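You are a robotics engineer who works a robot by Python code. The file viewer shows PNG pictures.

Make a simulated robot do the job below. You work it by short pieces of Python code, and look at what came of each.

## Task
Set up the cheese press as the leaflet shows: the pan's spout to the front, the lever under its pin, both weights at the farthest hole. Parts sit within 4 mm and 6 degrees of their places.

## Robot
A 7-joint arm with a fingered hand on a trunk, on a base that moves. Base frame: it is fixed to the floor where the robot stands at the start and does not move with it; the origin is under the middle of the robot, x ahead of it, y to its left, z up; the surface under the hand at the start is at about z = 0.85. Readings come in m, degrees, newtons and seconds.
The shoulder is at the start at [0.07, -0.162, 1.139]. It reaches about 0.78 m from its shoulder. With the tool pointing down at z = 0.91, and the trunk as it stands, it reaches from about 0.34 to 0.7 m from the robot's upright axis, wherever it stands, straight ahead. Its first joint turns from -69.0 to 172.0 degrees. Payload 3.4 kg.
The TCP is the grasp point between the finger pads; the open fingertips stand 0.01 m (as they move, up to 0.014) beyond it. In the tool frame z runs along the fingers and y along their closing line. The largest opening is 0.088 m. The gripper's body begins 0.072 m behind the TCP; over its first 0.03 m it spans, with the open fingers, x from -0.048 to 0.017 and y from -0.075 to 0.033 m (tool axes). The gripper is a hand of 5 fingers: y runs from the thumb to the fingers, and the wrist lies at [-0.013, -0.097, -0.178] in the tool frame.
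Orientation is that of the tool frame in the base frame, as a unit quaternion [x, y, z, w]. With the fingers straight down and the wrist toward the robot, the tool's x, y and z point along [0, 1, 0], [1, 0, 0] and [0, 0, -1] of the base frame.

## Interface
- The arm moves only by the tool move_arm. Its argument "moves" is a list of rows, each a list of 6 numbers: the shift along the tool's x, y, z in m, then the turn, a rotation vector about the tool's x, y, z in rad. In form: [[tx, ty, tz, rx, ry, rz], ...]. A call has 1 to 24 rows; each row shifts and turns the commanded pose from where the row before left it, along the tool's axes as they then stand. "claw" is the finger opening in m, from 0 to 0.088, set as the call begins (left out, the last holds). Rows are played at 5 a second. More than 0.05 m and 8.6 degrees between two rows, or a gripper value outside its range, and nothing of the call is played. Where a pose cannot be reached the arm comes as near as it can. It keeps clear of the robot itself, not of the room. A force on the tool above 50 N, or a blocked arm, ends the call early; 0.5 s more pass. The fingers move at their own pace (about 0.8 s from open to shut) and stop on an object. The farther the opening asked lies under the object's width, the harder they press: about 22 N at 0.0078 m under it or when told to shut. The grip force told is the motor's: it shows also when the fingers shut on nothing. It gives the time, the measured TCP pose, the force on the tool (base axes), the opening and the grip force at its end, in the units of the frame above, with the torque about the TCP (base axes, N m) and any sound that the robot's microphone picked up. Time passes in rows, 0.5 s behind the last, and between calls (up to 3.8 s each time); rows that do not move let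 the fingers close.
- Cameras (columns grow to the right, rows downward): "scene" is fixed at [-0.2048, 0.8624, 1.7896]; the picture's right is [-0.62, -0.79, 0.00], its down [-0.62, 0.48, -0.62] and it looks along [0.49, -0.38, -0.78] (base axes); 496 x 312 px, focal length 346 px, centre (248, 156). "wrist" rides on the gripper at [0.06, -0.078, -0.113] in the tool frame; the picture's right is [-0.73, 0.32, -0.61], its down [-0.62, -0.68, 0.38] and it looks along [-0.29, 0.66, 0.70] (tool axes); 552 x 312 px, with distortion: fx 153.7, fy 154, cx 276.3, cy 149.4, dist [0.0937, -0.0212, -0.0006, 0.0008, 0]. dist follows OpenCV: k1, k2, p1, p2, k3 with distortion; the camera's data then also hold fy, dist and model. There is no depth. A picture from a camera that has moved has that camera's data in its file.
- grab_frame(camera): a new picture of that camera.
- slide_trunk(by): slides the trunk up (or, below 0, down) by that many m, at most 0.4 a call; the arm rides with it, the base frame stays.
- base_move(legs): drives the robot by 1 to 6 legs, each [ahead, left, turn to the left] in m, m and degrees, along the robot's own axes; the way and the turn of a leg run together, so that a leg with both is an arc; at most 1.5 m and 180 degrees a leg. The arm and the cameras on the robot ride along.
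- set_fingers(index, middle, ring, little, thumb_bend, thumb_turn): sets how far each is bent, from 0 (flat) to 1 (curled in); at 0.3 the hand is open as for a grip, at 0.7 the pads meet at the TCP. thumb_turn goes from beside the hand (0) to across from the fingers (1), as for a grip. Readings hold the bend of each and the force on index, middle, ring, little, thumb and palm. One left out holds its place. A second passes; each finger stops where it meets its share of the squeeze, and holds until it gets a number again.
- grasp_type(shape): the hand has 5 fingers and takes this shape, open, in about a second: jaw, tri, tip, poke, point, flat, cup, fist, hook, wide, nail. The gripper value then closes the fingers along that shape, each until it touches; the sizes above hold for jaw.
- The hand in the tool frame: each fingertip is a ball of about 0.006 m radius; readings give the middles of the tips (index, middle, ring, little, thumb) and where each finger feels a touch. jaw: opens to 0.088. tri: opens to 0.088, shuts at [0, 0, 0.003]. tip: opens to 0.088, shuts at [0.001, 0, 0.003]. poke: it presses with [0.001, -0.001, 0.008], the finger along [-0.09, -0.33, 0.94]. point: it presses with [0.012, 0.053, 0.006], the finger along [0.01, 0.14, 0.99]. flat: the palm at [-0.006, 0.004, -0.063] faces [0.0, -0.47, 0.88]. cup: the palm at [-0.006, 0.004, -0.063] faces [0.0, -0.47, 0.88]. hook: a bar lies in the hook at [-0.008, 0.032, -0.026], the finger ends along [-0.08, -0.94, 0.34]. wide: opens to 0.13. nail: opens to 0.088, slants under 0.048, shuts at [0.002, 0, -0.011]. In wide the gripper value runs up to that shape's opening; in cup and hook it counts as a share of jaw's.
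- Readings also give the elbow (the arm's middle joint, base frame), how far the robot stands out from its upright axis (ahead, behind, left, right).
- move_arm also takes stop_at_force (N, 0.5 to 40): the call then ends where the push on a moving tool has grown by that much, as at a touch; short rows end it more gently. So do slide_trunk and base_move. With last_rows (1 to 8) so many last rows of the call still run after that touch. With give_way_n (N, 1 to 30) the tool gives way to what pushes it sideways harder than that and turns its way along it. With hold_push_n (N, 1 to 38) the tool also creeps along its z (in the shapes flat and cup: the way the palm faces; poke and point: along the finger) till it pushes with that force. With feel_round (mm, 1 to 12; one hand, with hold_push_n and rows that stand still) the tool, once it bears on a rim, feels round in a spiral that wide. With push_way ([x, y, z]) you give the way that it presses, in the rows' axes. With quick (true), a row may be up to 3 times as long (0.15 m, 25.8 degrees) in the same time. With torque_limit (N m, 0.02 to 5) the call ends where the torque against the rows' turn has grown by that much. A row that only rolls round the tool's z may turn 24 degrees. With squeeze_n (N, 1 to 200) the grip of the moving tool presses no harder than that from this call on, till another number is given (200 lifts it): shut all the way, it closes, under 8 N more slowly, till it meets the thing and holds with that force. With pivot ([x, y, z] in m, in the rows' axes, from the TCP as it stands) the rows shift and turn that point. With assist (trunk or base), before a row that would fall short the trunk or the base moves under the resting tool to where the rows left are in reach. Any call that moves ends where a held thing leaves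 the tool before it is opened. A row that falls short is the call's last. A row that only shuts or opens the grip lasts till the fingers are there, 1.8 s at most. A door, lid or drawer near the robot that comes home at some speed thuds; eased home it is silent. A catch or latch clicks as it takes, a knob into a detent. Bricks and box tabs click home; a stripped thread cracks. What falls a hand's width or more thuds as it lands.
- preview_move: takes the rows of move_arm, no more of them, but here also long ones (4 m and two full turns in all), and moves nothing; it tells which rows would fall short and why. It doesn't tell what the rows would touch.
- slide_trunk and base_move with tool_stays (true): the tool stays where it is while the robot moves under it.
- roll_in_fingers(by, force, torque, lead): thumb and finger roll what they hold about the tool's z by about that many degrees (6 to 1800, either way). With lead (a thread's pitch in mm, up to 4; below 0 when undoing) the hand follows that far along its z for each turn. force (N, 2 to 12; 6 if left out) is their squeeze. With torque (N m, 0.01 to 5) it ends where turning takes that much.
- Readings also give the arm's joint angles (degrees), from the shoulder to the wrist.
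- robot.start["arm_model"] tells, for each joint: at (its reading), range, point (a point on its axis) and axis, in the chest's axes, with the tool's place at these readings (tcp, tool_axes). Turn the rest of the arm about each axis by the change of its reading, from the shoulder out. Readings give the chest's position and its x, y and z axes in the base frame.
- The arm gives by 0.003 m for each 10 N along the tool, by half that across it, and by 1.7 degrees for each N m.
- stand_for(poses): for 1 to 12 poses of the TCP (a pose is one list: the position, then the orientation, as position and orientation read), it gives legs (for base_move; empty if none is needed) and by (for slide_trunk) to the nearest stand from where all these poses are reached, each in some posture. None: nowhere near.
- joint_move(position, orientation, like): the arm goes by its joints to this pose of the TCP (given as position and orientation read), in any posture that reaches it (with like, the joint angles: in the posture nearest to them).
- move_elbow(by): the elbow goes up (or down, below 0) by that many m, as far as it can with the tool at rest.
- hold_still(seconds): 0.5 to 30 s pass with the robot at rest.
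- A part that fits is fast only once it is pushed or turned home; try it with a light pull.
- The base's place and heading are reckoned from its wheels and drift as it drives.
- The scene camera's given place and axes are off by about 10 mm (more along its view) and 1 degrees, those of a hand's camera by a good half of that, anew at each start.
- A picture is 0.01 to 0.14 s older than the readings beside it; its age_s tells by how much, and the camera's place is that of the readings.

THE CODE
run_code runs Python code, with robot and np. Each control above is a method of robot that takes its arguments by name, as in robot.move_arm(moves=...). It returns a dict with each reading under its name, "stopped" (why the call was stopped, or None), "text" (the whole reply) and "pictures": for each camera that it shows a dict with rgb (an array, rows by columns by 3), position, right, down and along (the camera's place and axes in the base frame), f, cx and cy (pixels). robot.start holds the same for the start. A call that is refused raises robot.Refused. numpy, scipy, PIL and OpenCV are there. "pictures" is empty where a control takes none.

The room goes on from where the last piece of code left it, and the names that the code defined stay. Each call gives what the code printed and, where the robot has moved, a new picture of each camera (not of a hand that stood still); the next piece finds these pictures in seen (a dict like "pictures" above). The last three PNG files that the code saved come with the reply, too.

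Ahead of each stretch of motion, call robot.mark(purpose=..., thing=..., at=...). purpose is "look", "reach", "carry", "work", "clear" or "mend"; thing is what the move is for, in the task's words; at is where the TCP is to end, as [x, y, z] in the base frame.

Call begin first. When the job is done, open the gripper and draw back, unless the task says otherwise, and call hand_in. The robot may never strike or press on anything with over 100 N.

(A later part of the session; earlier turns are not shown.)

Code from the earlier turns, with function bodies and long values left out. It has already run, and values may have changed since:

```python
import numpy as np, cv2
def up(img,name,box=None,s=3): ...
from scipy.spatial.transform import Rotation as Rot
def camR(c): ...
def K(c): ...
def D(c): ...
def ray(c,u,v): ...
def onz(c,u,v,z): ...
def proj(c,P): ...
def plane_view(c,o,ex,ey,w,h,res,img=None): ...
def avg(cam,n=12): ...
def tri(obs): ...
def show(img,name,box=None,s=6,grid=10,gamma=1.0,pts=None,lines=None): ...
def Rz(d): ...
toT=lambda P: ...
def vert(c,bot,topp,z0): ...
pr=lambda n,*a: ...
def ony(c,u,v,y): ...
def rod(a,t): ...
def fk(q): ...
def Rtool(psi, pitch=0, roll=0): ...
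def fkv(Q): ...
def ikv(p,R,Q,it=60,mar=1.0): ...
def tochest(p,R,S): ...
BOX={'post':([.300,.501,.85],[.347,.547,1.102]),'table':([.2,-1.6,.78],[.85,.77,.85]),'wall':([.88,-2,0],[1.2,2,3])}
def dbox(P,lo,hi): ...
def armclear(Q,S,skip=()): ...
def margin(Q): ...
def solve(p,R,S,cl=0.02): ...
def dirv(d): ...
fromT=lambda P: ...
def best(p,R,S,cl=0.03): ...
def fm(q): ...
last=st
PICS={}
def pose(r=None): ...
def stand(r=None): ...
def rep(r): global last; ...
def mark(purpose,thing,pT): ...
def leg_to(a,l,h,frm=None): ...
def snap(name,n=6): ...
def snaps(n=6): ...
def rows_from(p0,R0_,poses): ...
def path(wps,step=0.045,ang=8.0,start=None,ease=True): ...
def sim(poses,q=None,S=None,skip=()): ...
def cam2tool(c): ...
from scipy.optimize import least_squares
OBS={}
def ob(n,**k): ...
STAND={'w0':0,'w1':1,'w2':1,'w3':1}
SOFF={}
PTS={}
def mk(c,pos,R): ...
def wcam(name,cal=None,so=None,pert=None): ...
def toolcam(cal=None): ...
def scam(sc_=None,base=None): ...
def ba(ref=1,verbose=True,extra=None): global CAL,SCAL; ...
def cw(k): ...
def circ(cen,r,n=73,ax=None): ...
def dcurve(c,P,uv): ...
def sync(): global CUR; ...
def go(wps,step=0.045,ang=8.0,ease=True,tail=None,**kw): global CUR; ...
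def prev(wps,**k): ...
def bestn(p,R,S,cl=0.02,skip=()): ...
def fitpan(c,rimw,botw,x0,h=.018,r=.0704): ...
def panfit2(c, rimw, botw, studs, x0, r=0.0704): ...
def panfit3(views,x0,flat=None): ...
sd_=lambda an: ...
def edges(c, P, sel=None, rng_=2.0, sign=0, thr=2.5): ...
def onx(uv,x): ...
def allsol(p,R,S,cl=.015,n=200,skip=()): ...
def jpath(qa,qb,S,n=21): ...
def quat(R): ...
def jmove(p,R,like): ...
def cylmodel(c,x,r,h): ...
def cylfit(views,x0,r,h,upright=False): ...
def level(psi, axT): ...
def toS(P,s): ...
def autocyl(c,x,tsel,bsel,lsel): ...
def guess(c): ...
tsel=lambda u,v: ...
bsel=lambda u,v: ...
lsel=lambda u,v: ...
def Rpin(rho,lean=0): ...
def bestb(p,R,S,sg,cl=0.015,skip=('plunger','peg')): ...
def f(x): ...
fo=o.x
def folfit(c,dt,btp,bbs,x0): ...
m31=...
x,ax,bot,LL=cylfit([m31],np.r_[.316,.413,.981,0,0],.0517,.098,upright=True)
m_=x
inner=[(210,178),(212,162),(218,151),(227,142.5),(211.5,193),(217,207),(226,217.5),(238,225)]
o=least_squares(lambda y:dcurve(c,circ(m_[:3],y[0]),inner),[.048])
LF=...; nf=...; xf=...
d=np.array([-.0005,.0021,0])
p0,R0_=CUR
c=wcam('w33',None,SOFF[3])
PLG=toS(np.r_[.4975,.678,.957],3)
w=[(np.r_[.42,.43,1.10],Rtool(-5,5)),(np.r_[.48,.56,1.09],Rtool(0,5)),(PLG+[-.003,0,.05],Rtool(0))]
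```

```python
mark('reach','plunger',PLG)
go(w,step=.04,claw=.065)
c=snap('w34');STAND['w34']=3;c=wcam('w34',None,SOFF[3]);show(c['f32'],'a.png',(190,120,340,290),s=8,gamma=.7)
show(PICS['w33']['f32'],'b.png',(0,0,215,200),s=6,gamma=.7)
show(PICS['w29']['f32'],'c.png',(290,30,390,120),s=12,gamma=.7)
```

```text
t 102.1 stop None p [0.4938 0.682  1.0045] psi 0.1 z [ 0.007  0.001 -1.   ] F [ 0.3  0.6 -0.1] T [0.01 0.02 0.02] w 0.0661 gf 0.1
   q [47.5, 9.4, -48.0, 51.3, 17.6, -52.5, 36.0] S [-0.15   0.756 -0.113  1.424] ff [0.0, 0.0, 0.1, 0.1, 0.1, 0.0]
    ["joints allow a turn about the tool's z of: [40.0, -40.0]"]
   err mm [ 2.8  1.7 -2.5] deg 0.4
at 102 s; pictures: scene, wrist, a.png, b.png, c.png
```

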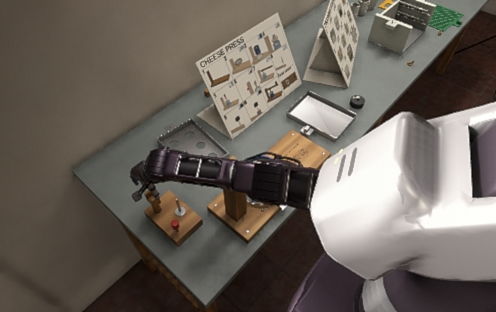

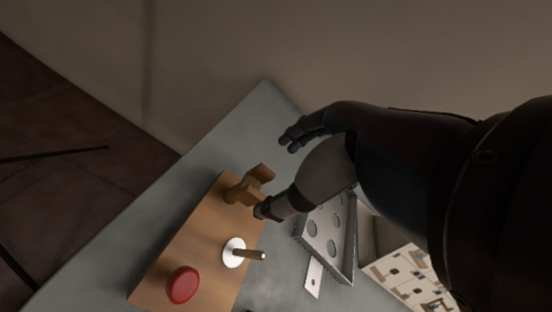

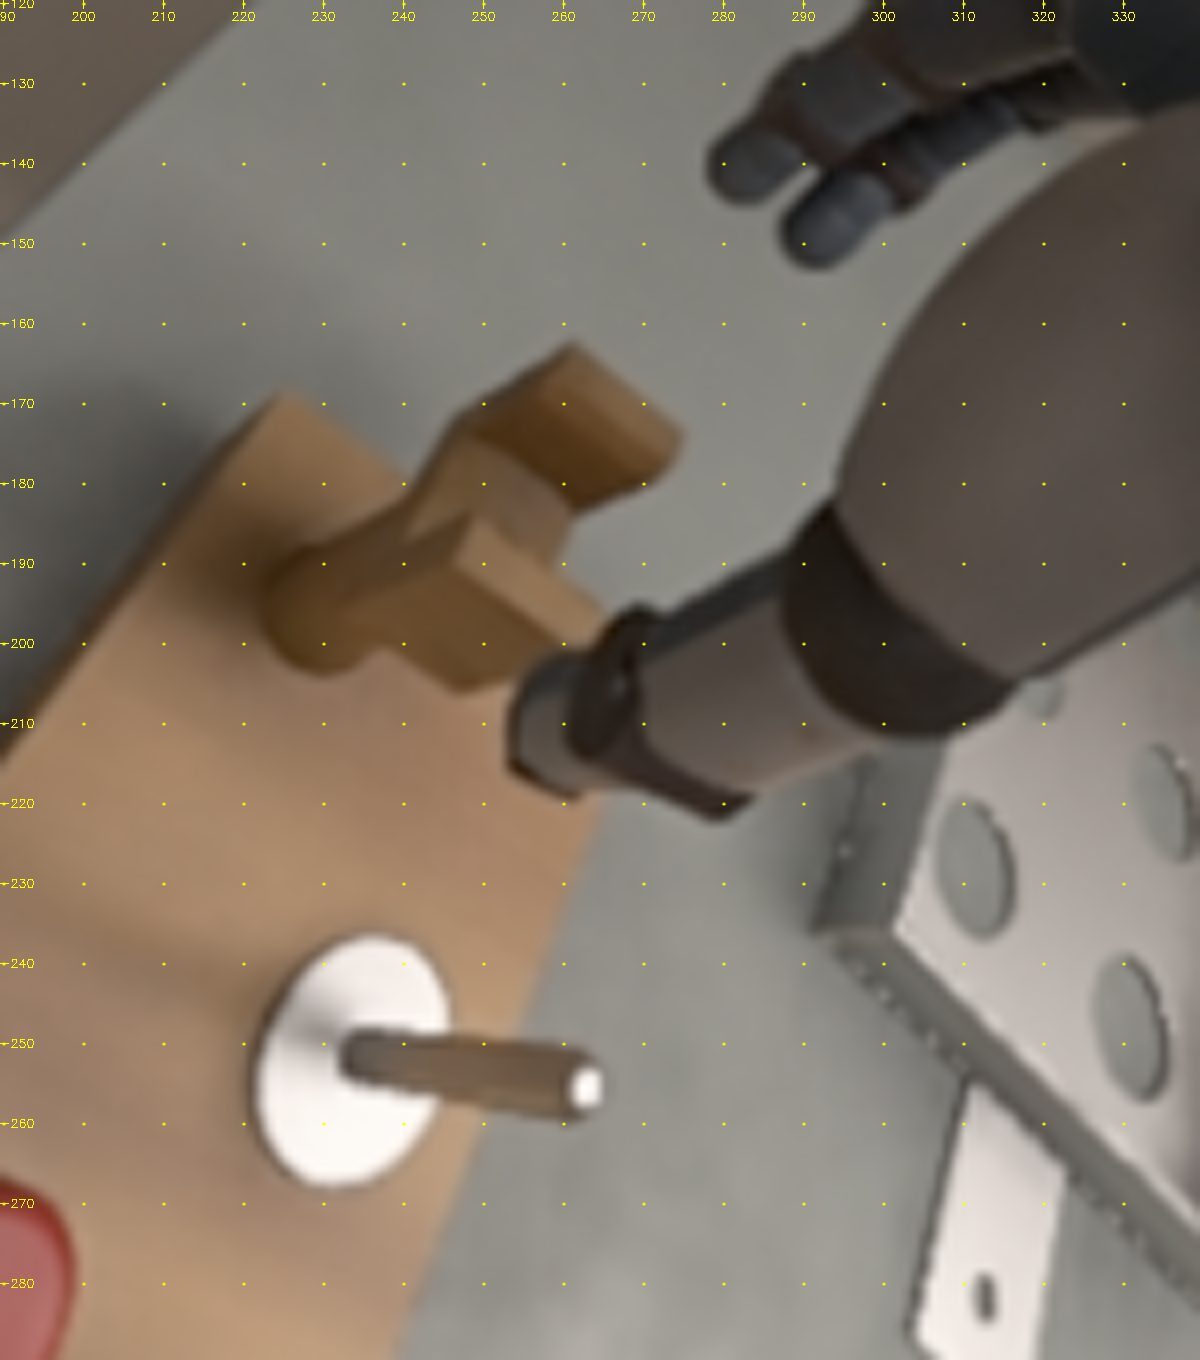

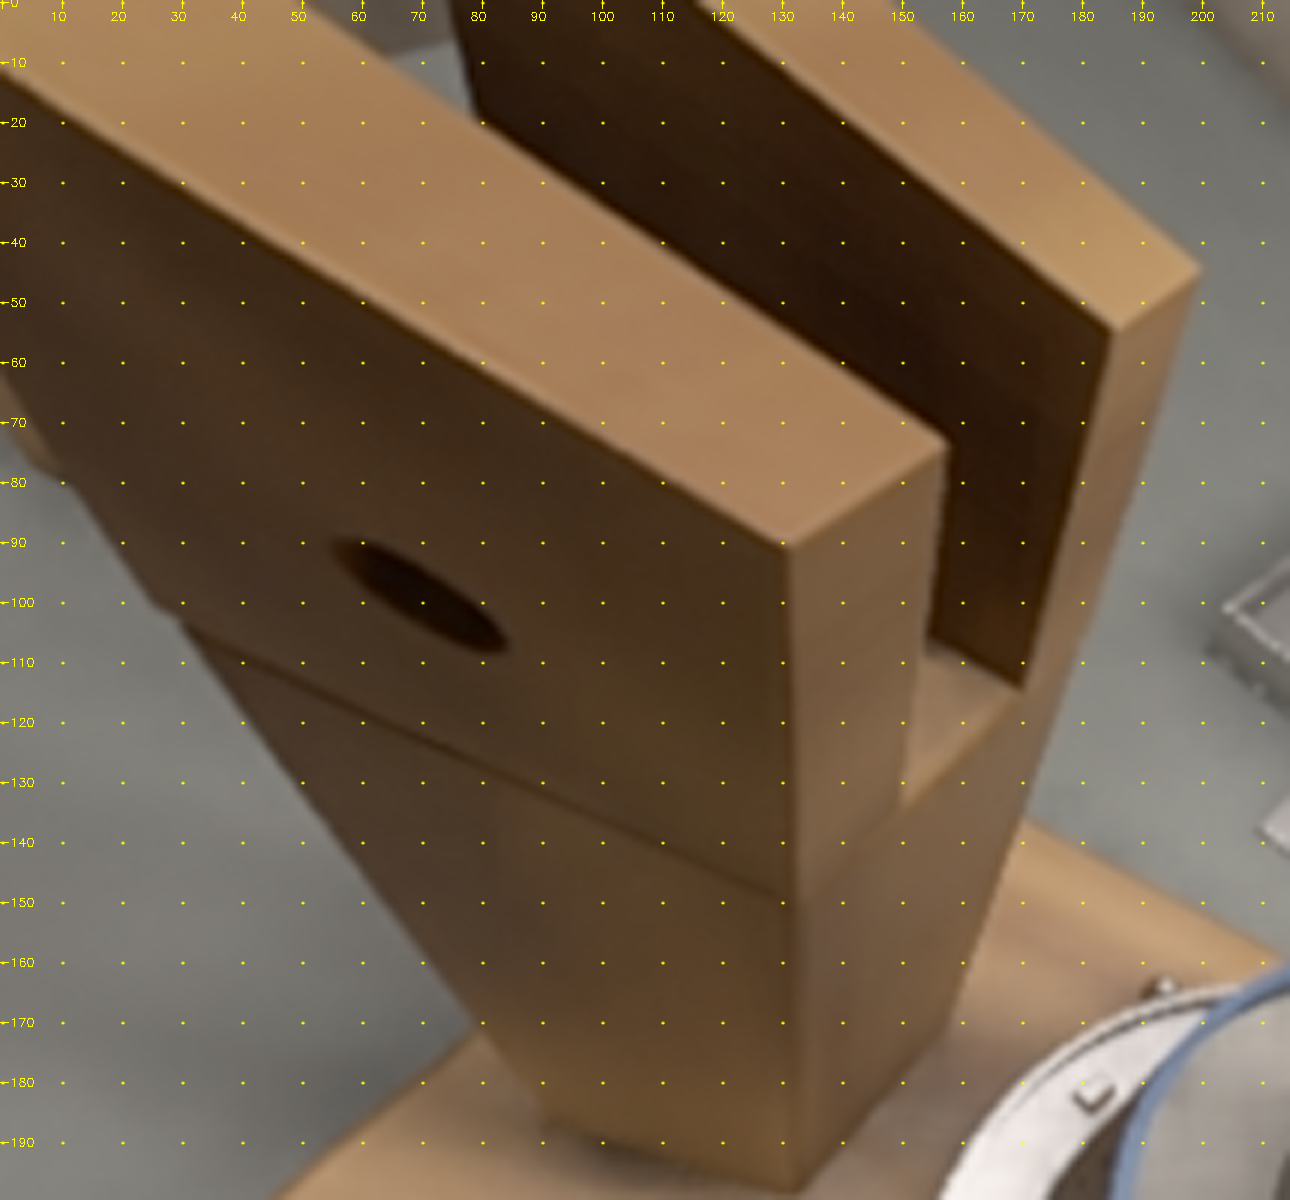

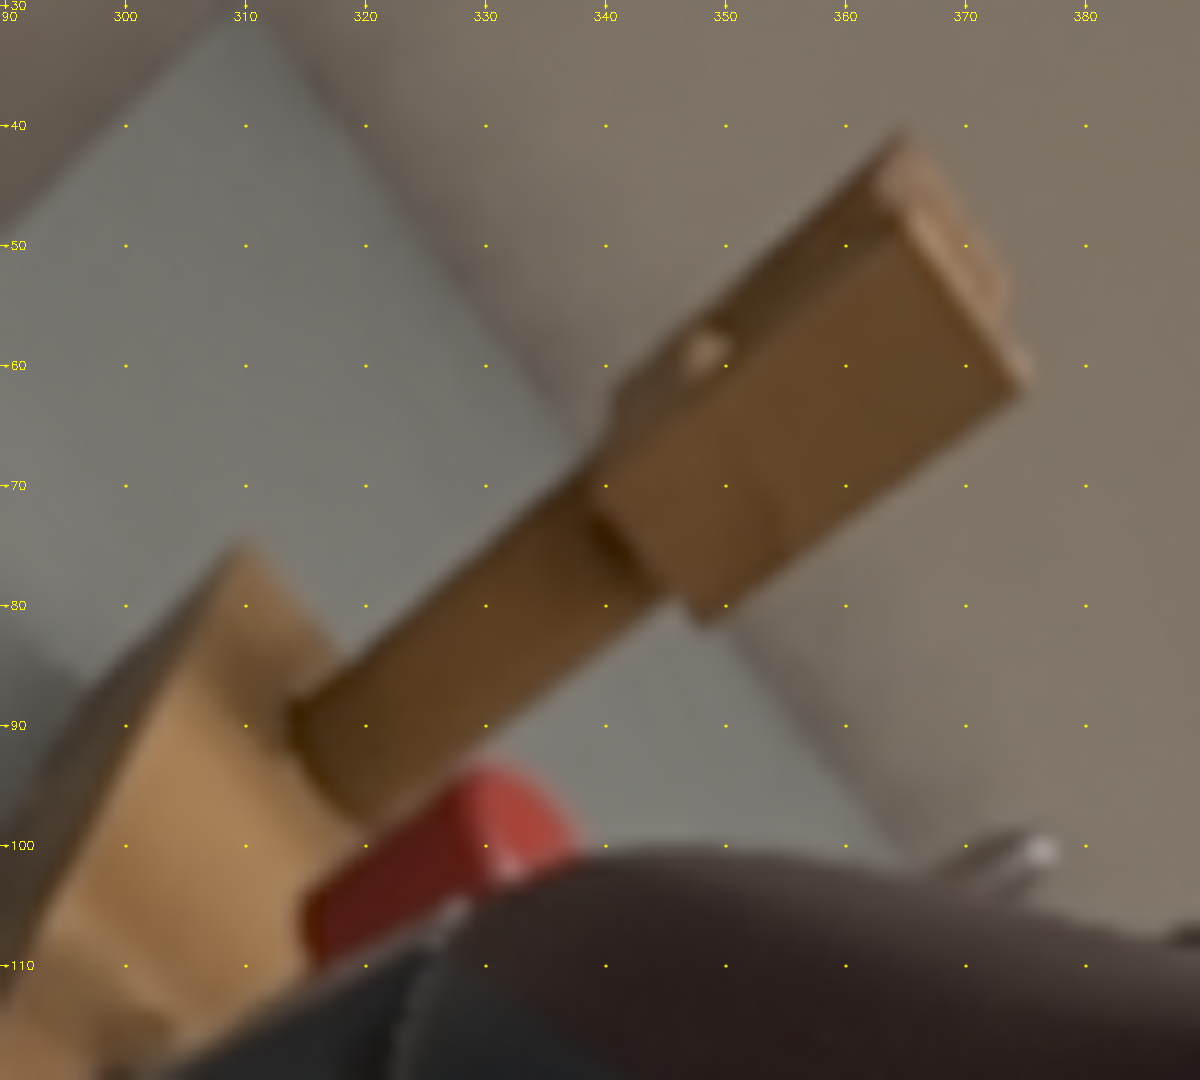

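```python
ob('KBL',w34=(261,162.3),w3=(335.7,293.7),w9=(177,117.3),w29=(364.5,40.3,.7));ob('KBR',w34=(275.3,173.5),w3=(357.5,283.3),w9=(183,133.7));ob('KFL',w34=(245.7,189.8),w9=(135.5,117.7),w29=(364.2,48.5,.7));ob('KFR',w9=(141.8,137.3),w29=(374.8,62));ob('KFRb',w34=(247,206.3),w29=(348,82.3),w9=(141.5,149.5,.8))
ob('BLt',w34=(225.3,168.3),w29=(309.7,74.3));ob('pegt',w34=(262.9,255.4),w29=(376.3,100.3));ob('pegc',w34=(234,252));ob('tabh',w34=(312.7,281.8),w33=(220.3,137.2));ob('trh2',w34=(311.5,228));ob('trh',w34=(331,248))
ob('ptFR',w33=(131.2,90.5));ob('ptBR',w33=(199.8,44));ob('sfFR',w33=(132.5,149,.8));ob('slB',w33=(170.5,115,.7));ob('hole',w33=(69.3,98.5,.7));ob('pFR',w33=(132,198.5));ob('st4',w33=(194,163.8));ob('st2',w33=(220.8,254.3));ob('trc',w33=(256.3,143.5,.7))
ob('sock',w33=(238.3,194),w32=(282,165))
ba(verbose=False)
for n in ['KBL','KBR','KFL','KFR','KFRb','hole','ptFR','ptBR','sfFR','slB','pegt','pegc','knob','sock','st1','st2','st3','st4']: print(n,PTS[n].round(4))
c=cw('w33');print('slot',onz(c,157.5,73.3,PTS['ptFR'][2]).round(4),onz(c,185,54.8,PTS['ptFR'][2]).round(4))
c=cw('w9');zt=PTS['KBL'][2];print('fork inner',onz(c,149.5,136.8,zt).round(4),onz(c,175.3,134.5,zt).round(4))
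c=cw('w33')
def f(x): return np.r_[dcurve(c,circ(x[:3],fo[5]),[(222.7,193),(226,182.5),(238,177),(249,181.5),(253,194),(249,206),(238,211),(227,205)]),dcurve(c,circ([x[0],x[1],x[3]],fo[3]),[(205,168),(222,163.3),(240,167),(252,177.5),(257.5,192),(253.5,220),(243,234),(228,241.5)]),(x[2]-x[3]-fo[4]+fo[2])/.0005,dcurve(c,circ(x[:3],x[4]),[(229,194),(232,186.5),(238.5,183.8),(245,187),(247.3,194),(244,201.5),(238,204)])]
o=least_squares(f,[.314,.411,1.0,.968,.011],x_scale=.001);print('socket',o.x.round(4),o.fun.std());SOCK=o.x
```

```text
cost 110.0080220549232 366 cal mm [-2.6 -7.1  3.1] [0.3 0.4 0.5] deg [ 0.27  0.02 -0.09] [0.07 0.06 0.06]
scene [-0.0057  0.0038  0.0094  0.0011 -0.0049 -0.0122] {0: array([-0.0008,  0.0049, -0.0118]), 2: array([ 0.0015,  0.0025, -0.0029]), 3: array([ 0.0035, -0.0021,  0.0003])}
KBL [0.5153 0.6882 0.9721]
KBR [0.515  0.6649 0.9725]
KFL [0.4774 0.6887 0.9716]
KFR [0.4772 0.6652 0.9723]
KFRb [0.4778 0.6653 0.936 ]
hole [0.2907 0.5252 1.0833]
ptFR [0.2905 0.5027 1.1132]
ptBR [0.337  0.5021 1.1139]
sfFR [0.291  0.5033 1.0561]
slB [0.3239 0.5022 1.0582]
pegt [0.4407 0.6349 0.9562]
pegc [0.4402 0.6353 0.8892]
knob [0.4008 0.6828 0.9321]
sock [0.3113 0.4125 1.0056]
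st1 [0.3671 0.3585 0.8878]
st2 [0.2595 0.3592 0.8877]
st3 [0.2605 0.4668 0.888 ]
st4 [0.3682 0.4662 0.8881]
slot [0.304  0.5026 1.1132] [0.3236 0.5024 1.1132]
fork inner [0.4833 0.6648 0.9721] [0.5069 0.6646 0.9721]
socket [0.3123 0.4119 1.0056 0.9699 0.0113] 0.3415194478123792
at 102 s; pictures: none, as the robot has not moved
```

```python
PLG=toS(np.r_[.4963,.6763,.958],3);Rg=Rtool(-.6)
sync();go([(PLG+[0,0,.02],Rg),(PLG,Rg)],step=.014)
c=snap('w35');STAND['w35']=3;print((wcam('w35')['tcp']-PLG).round(4))
rep(robot.move_arm(moves=[[0]*6]*2,claw=0.0));print(last['fingertips'])
c=snap('w36');STAND['w36']=3;c=wcam('w36',None,SOFF[3]);show(np.hstack([PICS['w35']['f32'][125:215,220:320],c['f32'][125:215,220:320]]),'a.png',s=8,gamma=.7,grid=0)
```

```text
t 103.9 stop None p [0.4887 0.6768 0.9601] psi -0.9 z [ 0.002  0.004 -1.   ] F [-0.3  0.5 -0.7] T [ 0.02 -0.02  0.  ] w 0.0661 gf 0.0
   q [46.7, 5.9, -47.9, 39.4, 16.0, -42.9, 36.0] S [-0.15   0.756 -0.113  1.424] ff [0.0, 0.1, 0.1, 0.0, 0.0, 0.0]
    ["joints allow a turn about the tool's z of: [30.0, -20.0]"]
   err mm [-4.2 -1.6  2.1] deg 0.4
[-0.0043 -0.0003  0.0017]
t 106.0 stop None p [0.4895 0.6759 0.9598] psi -0.9 z [ 0.002  0.001 -1.   ] F [0.  0.  0.7] T [ 0.02  0.03 -0.01] w 0.0302 gf 21.9
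   q [46.8, 6.0, -47.9, 39.2, 16.1, -42.7, 35.8] S [-0.15   0.756 -0.114  1.424] ff [9.8, 10.2, 0.0, 0.0, 19.9, 0.0]
    ['mean force: [0.12, -0.04, 0.16]', 'touch: [[0.0074, 0.0172, 0.003], [-0.0066, 0.0163, 0.0032], -, -, [0.0, -0.0206, 0.0024]]', "joints allow a turn about the tool's z of: [30.0, -20.0]"]
[[0.0072, 0.0211, 0.0028], [-0.0085, 0.0197, 0.0027], [-0.0204, -0.0061, -0.0487], [-0.0296, -0.0072, -0.0535], [-0.0001, -0.0235, 0.0027]]
at 106 s; pictures: scene, wrist, a.png
```

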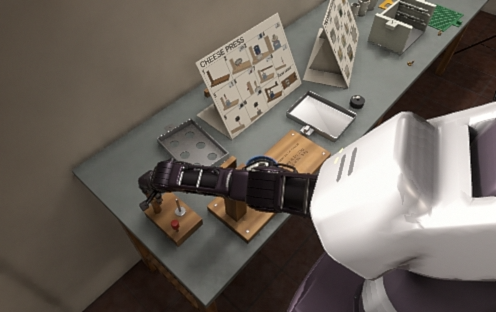

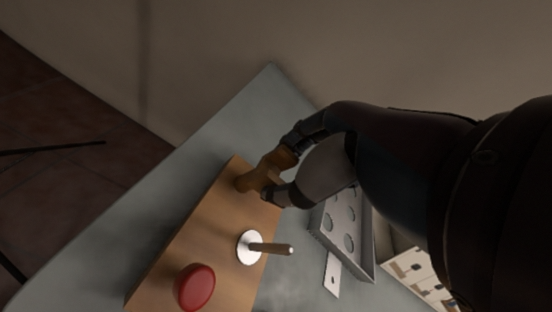

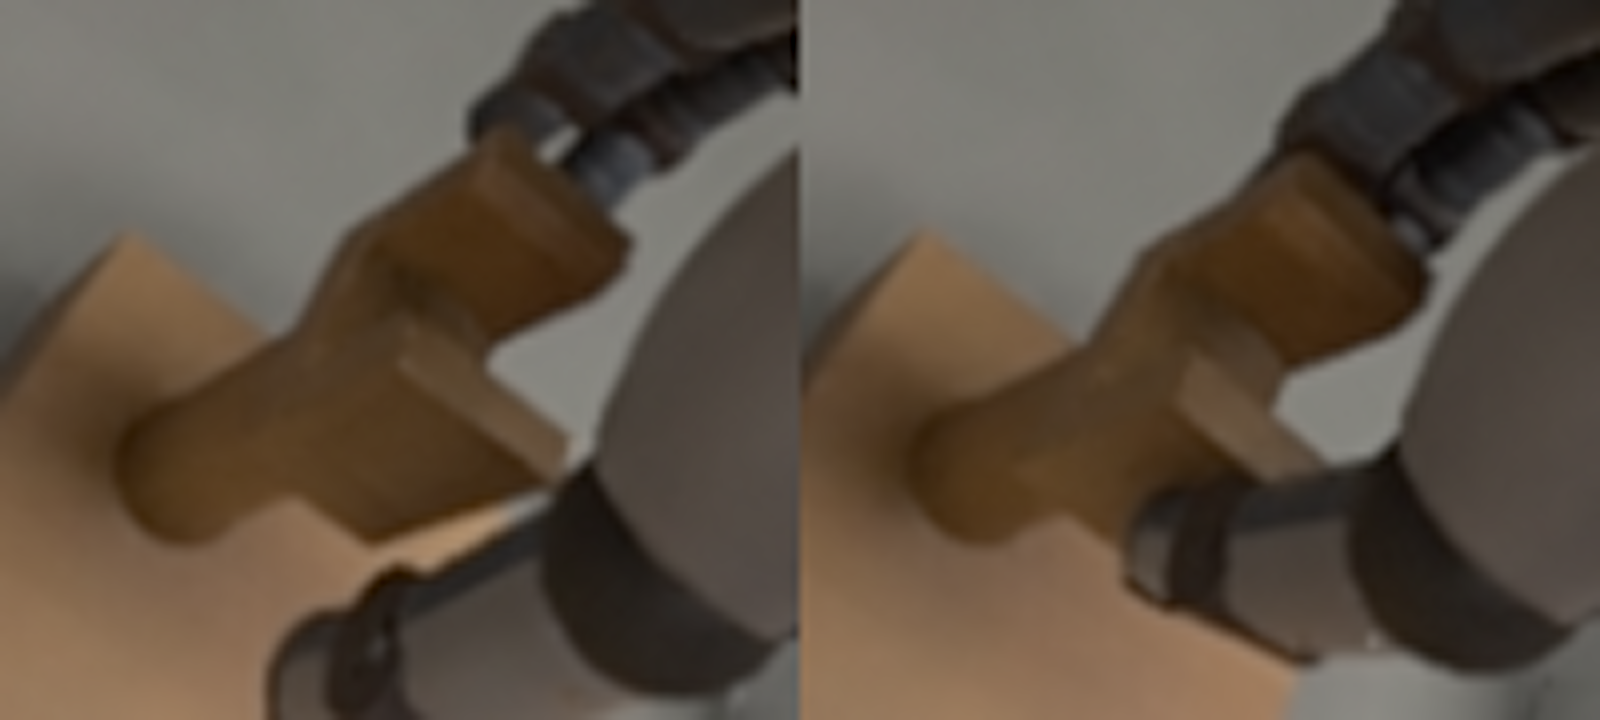

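```python
mark('carry','plunger',[.312,.412,1.07]);sync();p0,R0_=CUR
r=go([(p0+[.003,0,.035],R0_)],step=.005,ease=False,stop_at_force=6)
if not r['stopped']: go([(p0+[.0,-.02,.11],R0_),(np.r_[.475,.56,1.125],Rtool(-2,3))],step=.035)
c=snap('w37');STAND['w37']=3;c=wcam('w37',None,SOFF[3]);show(c['f32'],'a.png',(215,130,315,215),s=13,gamma=.7,grid=5)
s5=snaps();show(s5['f32'],'b.png',(130,100,230,200),s=10,gamma=.7)
```

```text
t 108.1 stop None p [0.4942 0.6758 0.9956] psi -0.8 z [ 0.005 -0.003 -1.   ] F [-0.7  0.4 -0.5] T [0.   0.   0.01] w 0.0279 gf 22.1
   q [47.0, 8.9, -47.0, 49.1, 16.3, -50.9, 36.2] S [-0.15   0.755 -0.113  1.424] ff [10.6, 11.5, 0.1, 0.0, 22.1, 0.1]
    ['touch: [[0.0078, 0.0172, 0.0032], [-0.0074, 0.017, 0.0029], -, -, [-0.0013, -0.0205, 0.002]]', "joints allow a turn about the tool's z of: [40.0, -40.0]"]
   err mm [2.3 0.  1.3] deg 0.6
t 109.8 stop None p [0.4751 0.5603 1.1289] psi -2.0 z [ 0.054 -0.01  -0.998] F [ 0.  -0.4 -0.8] T [-0.03 -0.05  0.  ] w 0.027 gf 21.7
   q [46.6, 31.3, -39.5, 82.5, 28.7, -70.3, 31.7] S [-0.152  0.753 -0.113  1.426] ff [9.4, 12.6, 0.0, 0.0, 22.1, 0.0]
    ['touch: [[0.0094, 0.0159, 0.0027], [-0.0065, 0.0168, 0.0028], -, -, [-0.0012, -0.0221, 0.0018]]', "joints allow a turn about the tool's z of: [20.0, -80.0]"]
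   err mm [0.1 0.3 3.9] deg 0.5
at 110 s; pictures: scene, wrist, a.png, b.png
```

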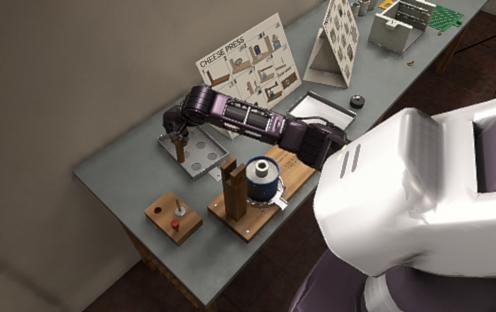

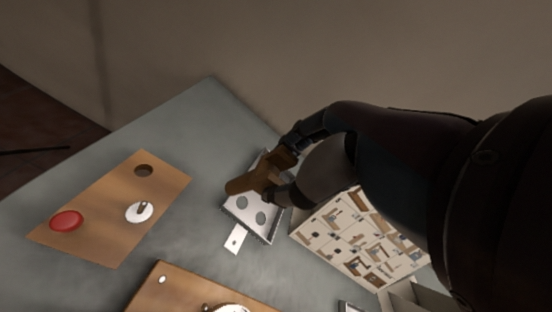

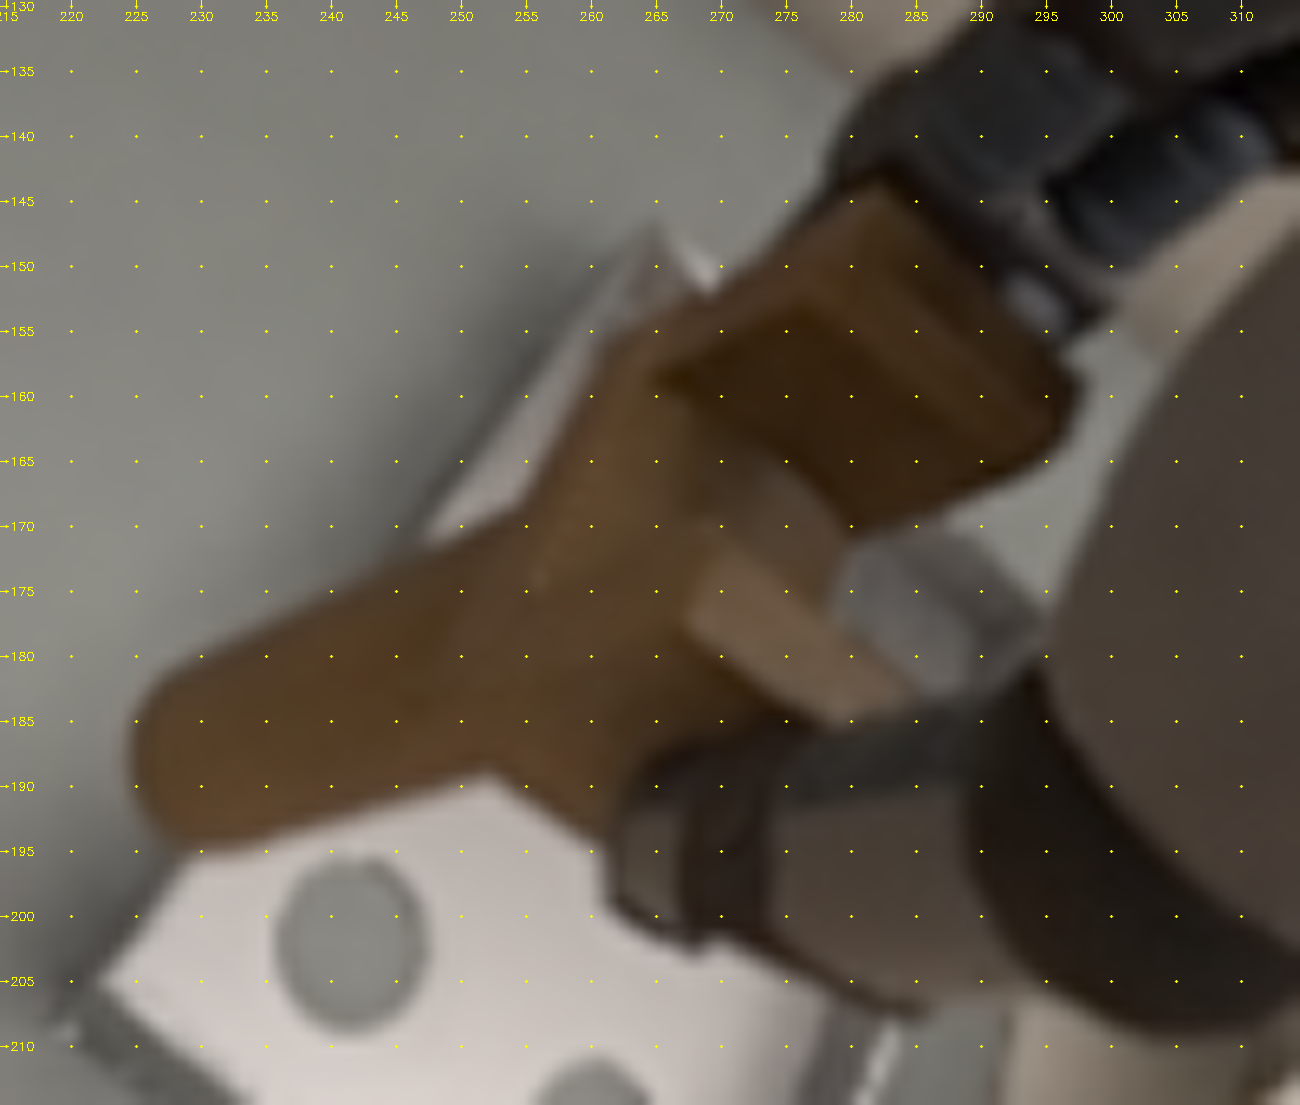

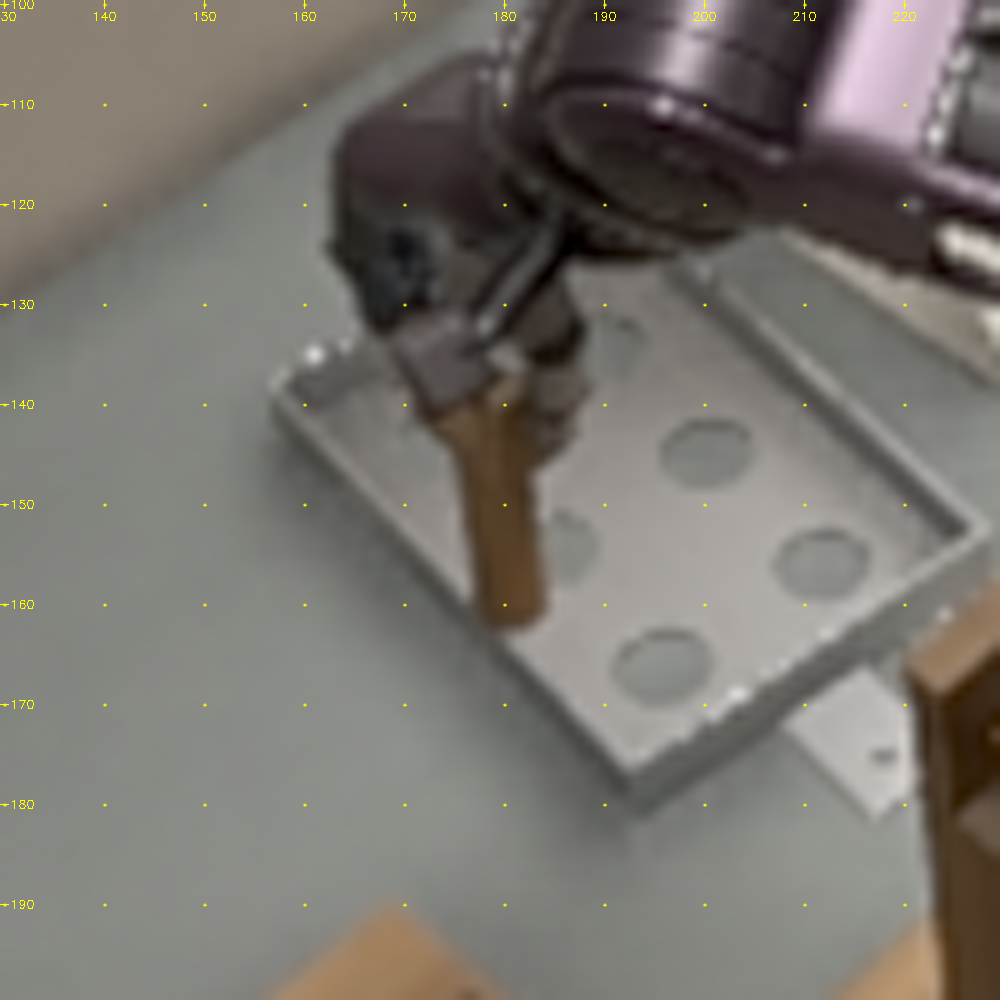

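```python
import inspect
c=snap('w38',8);STAND['w38']=3
sc=snaps(10);S38=sc
show(c['rgb'],'a.png',s=2,grid=20)
show(c['rgb'],'b.png',box=(200,120,330,220),s=9,grid=10,gamma=0.8)
show(sc['rgb'],'c.png',box=(150,100,230,180),s=12,grid=10,gamma=0.8)
print(pose(),last['fingertips'],last['finger forces'])
print({k:PTS[k].round(4) for k in PTS})
```

```text
(array([0.47511479, 0.56030954, 1.1289    ]), array([[ 0.03464961,  0.99792005,  0.05435967],
       [ 0.99936682, -0.03415717, -0.00996239],
       [-0.0080849 ,  0.05467044, -0.99847172]])) [[0.0076, 0.0194, 0.0031], [-0.0054, 0.0205, 0.0034], [-0.0214, -0.0044, -0.0549], [-0.0305, -0.0045, -0.059], [-0.0004, -0.0257, 0.0018]] [9.4, 12.6, 0.0, 0.0, 22.1, 0.0]
{'BLt': array([0.5263, 0.7063, 0.8846]), 'BLb': array([0.5255, 0.7051, 0.8486]), 'FLt': array([0.3774, 0.7076, 0.8844]), 'FLb': array([0.377 , 0.7076, 0.851 ]), 'BRt': array([0.5252, 0.6063, 0.8853]), 'FRt': array([0.3757, 0.6081, 0.8852]), 'c1': array([0.3995, 0.5667, 0.8774]), 's1': array([0.3811, 0.5478, 0.8793]), 'tabh': array([0.466, 0.45 , 0.854]), 'trh': array([0.5393, 0.4067, 0.8545]), 'trc': array([0.4905, 0.3707, 0.8801]), 'tcor': array([0.8586, 0.7623, 0.849 ]), 'pA': array([0.6992, 0.6917, 0.8595]), 'pB': array([0.7209, 0.6299, 0.8614]), 'pC': array([0.6121, 0.628 , 0.8622]), 'pegc': array([0.4402, 0.6353, 0.8892]), 'knob': array([0.4008, 0.6828, 0.9321]), 'pegt': array([0.4407, 0.6349, 0.9562]), 'lf1': array([0.5411, 0.3023, 0.8537]), 's4': array([0.3766, 0.1576, 0.8799]), 'c4': array([0.396 , 0.1364, 0.8749]), 'BRb': array([0.5257, 0.6119, 0.853 ]), 'c1b': array([0.3992, 0.5663, 0.8514]), 's3': array([0.2453, 0.1585, 0.8795]), 'c3': array([0.2274, 0.142 , 0.8805]), 'st2': array([0.2595, 0.3592, 0.8877]), 'pBR': array([0.3375, 0.5041, 0.8809]), 'pBL': array([0.3375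, 0.5473, 0.8797]), 'pFR': array([0.2918, 0.5043, 0.8812]), 'trh2': array([0.5486, 0.4727, 0.8526]), 'lf2': array([ 0.532 , -0.1178,  0.8568]), 'levFt': array([0.7735, 0.1994, 0.8764]), 'levFb': array([0.777 , 0.193 , 0.8454]), 'levBt': array([0.79  , 0.1993, 0.8779]), 'st1': array([0.3671, 0.3585, 0.8878]), 'st4': array([0.3682, 0.4662, 0.8881]), 's2': array([0.2489, 0.5481, 0.8792]), 'st3': array([0.2605, 0.4668, 0.888 ]), 'pFL': array([0.292 , 0.5476, 0.8802]), 'c2': array([0.2308, 0.5671, 0.8775]), 'wh': array([ 0.2979, -0.161 ,  0.8756]), 'l2c': array([ 0.3733, -0.2225,  0.8519]), 'hole': array([0.2907, 0.5252, 1.0833]), 'ptFR': array([0.2905, 0.5027, 1.1132]), 'ptBR': array([0.337 , 0.5021, 1.1139]), 'slB': array([0.3239, 0.5022, 1.0582]), 'sfFR': array([0.291 , 0.5033, 1.0561]), 'sfFL': array([0.2916, 0.5469, 1.0559]), 'ptFL': array([0.2916, 0.5479, 1.1132]), 'fsock': array([0.3048, 0.6938, 0.8979]), 'KBL': array([0.5153, 0.6882, 0.9721]), 'KBR': array([0.515 , 0.6649, 0.9725]), 'KFL': array([0.4774, 0.6887, 0.9716]), 'KFR': array([0.4772, 0.6652, 0.9723]), 'KFRb': array([0.4778, 0.6653, 0.936 ]), 'sock': array([0.3113, 0.4125, 1.0056])}
at 110 s; pictures: a.png, b.png, c.png
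```

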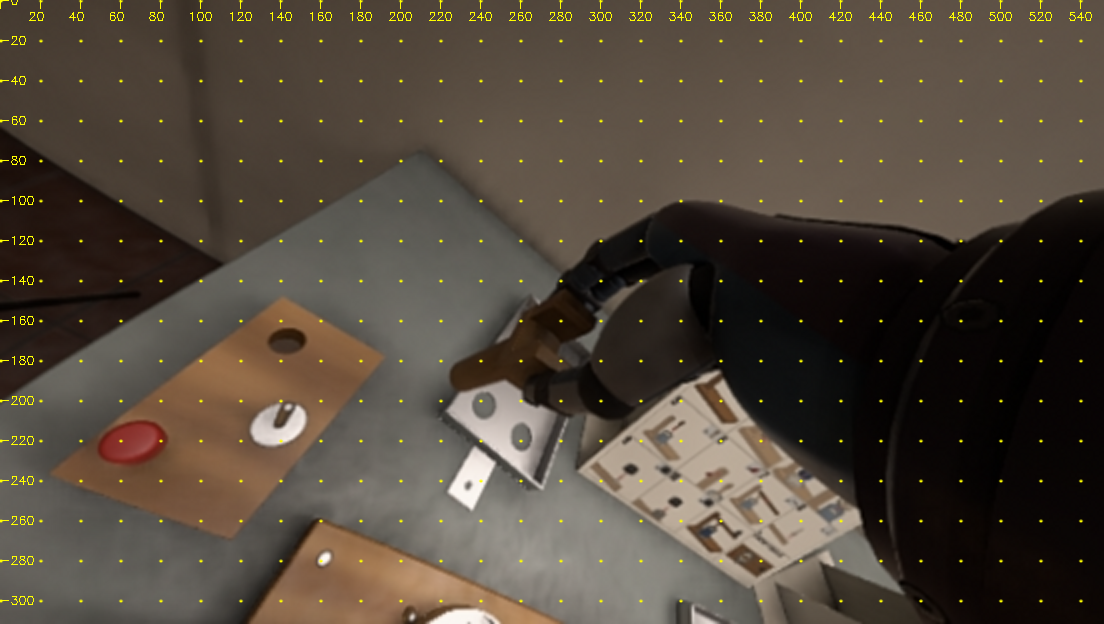

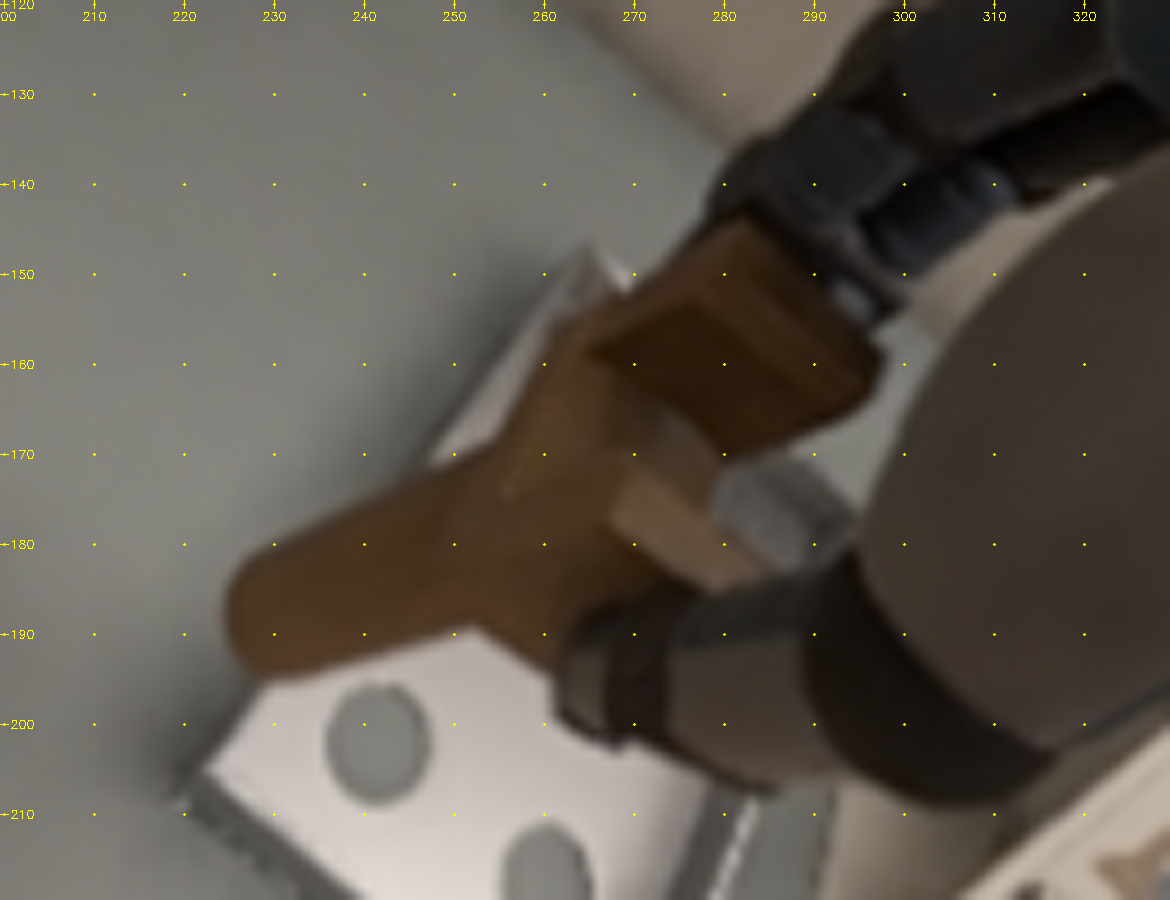

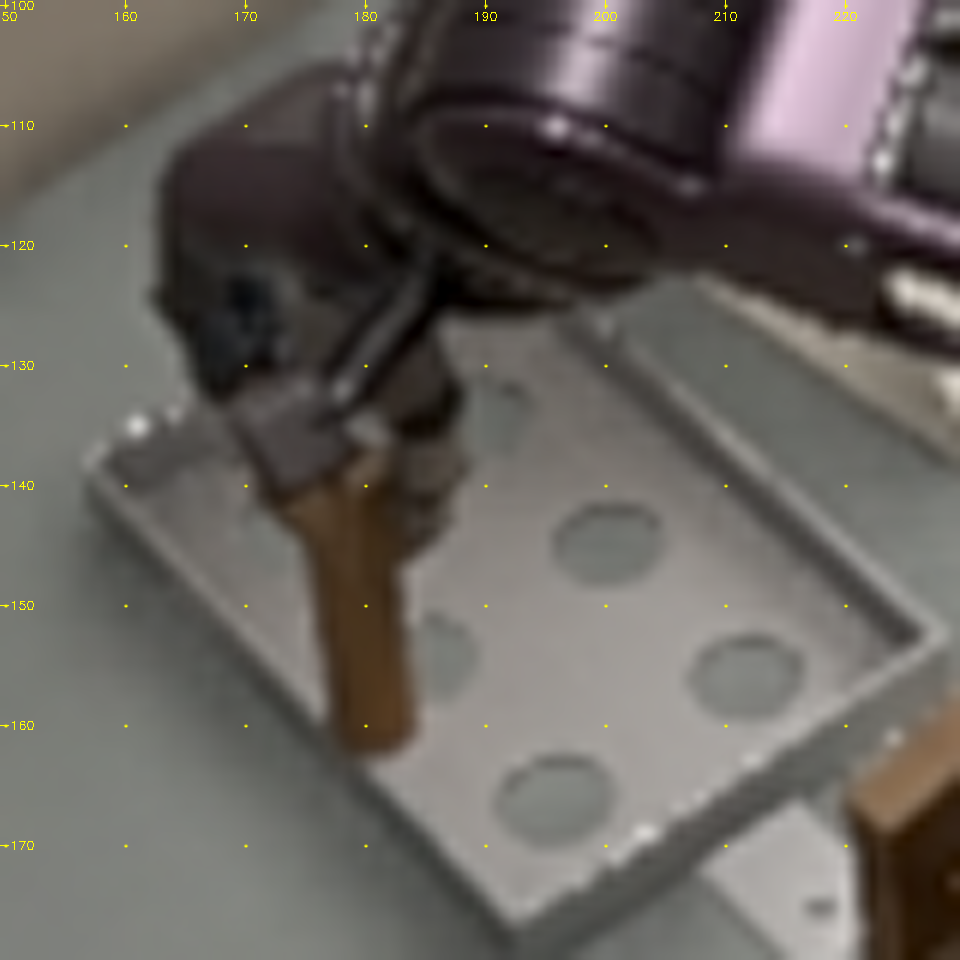

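```python
W=cw('w38');Sx=scam(base=S38)
def plmodel(x):
    A=Rot.from_rotvec(x[3:6]).as_matrix();o=np.array(x[:3]);return o,A
def rodcurves(c,o,A,L,r):
    ax=A[:,2];top=o-0.036*ax;bot=o-L*ax
    v=np.array(c['position'])-top;v-=ax*(v@ax);d=np.linalg.norm(v);v/=d;w_=np.cross(ax,v);ca=r/d;sa=np.sqrt(1-ca*ca)
    Ls=[np.linspace(top,bot,14)+r*(ca*v+s*sa*w_) for s in (1,-1)]
    t=np.linspace(-1,1,21)*np.arccos(ca)
    arc=bot+r*(np.cos(t)[:,None]*v+np.sin(t)[:,None]*w_)
    return Ls+[arc]
cor={'KBL':((0.019,0.0117,0),(281.8,143.2)),'KBR':((0.019,-0.0117,0),(298.4,158.7)),'KFL':((-0.019,0.0117,0),(267,177.5))}
wobs=[[(232,178.6),(240,174.7),(246,171.8)],[(236,194),(243,192),(249,190)],[(224.3,188),(226,183),(226.3,193)]]
sobs=[[(175.8,150),(176.6,156)],[(183.2,150),(183.9,156)],[(180.7,162.6)]]
def fpl(x,views):
    o,A=plmodel(x);out=[]
    for k,(m,uv) in cor.items(): out.append((proj(W,o+A@np.array(m))[0]-uv)/0.7)
    for c,obs,wt,sh in views:
        C=rodcurves(c,o+(x[8:11] if sh else 0),A,x[6],x[7]);al=[p for g in obs for p in g]
        d=np.array([dcurve(c,l,al) for l in C]);out.append(wt*d[np.abs(d).argmin(0),np.arange(len(al))])
    out.append([(x[6]-0.114)/0.006,(x[7]-0.010)/0.0005]);out.append(x[8:11]/0.003)
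    return np.concatenate(out)
p,R=pose()
x0=np.r_[W['tcp']+[-0.002,0,0.012],0,0,0,0.114,0.010,0,0,0]
o_=least_squares(fpl,x0,args=([(W,wobs,2.5,0),(Sx,sobs,2.5,1)],),x_scale=[.001]*3+[.01]*3+[.001]*5)
x=o_.x
for it in range(3):
    o,A=plmodel(x)
    Cw=rodcurves(W,o,A,x[6],x[7]);Cs=rodcurves(Sx,o+x[8:11],A,x[6],x[7])
    wobs=[edges(W,Cw[0],range(4,13),1.5),edges(W,Cw[1],range(4,13),1.5),edges(W,Cw[2],range(2,19,2),1.5)]
    sobs=[edges(Sx,Cs[0],range(3,12),1.2),edges(Sx,Cs[1],range(4,13),1.2),edges(Sx,Cs[2],range(4,17,3),1.2)]
    o_=least_squares(fpl,x,args=([(W,wobs,2,0),(Sx,sobs,2,1)],),x_scale=[.001]*3+[.01]*3+[.001]*5,loss='soft_l1');x=o_.x
    print(x.round(4),np.degrees(x[3:6]).round(1),o_.fun.std())
sd=np.sqrt(np.diag(np.linalg.inv(o_.jac.T@o_.jac)));print('sd',sd.round(4))
o,A=plmodel(x)
def plbox(c,o,A):
    P=lambda *m:proj(c,o+np.array(m)@A.T)
    a,b,h=.019,.0117,-.036
    return [P((a,b,0),(a,-b,0),(.012,-b,0),(.012,b,0),(a,b,0),(a,b,h),(-a,b,h),(-a,b,0),(-.012,b,0),(-.012,-b,0),(-a,-b,0),(-a,b,0)),P((-a,b,h),(-a,-b,h),(-a,-b,0))]
show(W['rgb'],'b.png',box=(200,120,330,220),s=9,grid=0,gamma=0.7,lines=[proj(W,l) for l in Cw]+plbox(W,o,A))
show(Sx['rgb'],'c.png',box=(150,120,210,180),s=12,grid=0,gamma=0.8,lines=[proj(Sx,l) for l in Cs]+plbox(Sx,o+x[8:11],A))
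XPL=x.copy();PLo=W['Rt'].T@(o-W['tcp']);PLA=W['Rt'].T@A;PLb=PLo-x[6]*PLA[:,2];print(PLo.round(4),PLb.round(4),PLA.round(3))
```

```text
[ 4.7360e-01  5.6220e-01  1.1422e+00  3.2100e-02 -8.4700e-02  3.0000e-04
  1.0750e-01  1.0300e-02 -8.0000e-04 -5.0000e-04 -5.0000e-04] [ 1.8 -4.9  0. ] 0.4204037206883513
[ 4.7350e-01  5.6220e-01  1.1422e+00  3.2200e-02 -8.5200e-02  2.0000e-04
  1.0750e-01  1.0400e-02 -8.0000e-04 -5.0000e-04 -5.0000e-04] [ 1.8 -4.9  0. ] 0.42513265258692634
[ 4.7360e-01  5.6220e-01  1.1422e+00  3.1100e-02 -8.5600e-02  3.0000e-04
  1.0790e-01  1.0300e-02 -8.0000e-04 -5.0000e-04 -5.0000e-04] [ 1.8 -4.9  0. ] 0.4098586579512512
sd [0.0015 0.001  0.0017 0.0128 0.0155 0.0175 0.0052 0.0003 0.002  0.0013
 0.0026]
[ 0.0029 -0.0053 -0.0151] [ 0.0071 -0.0015  0.0926] [[ 0.029  0.999 -0.04 ]
 [ 0.999 -0.03  -0.035]
 [-0.037 -0.039 -0.999]]
at 110 s; pictures: b.png, c.png
```

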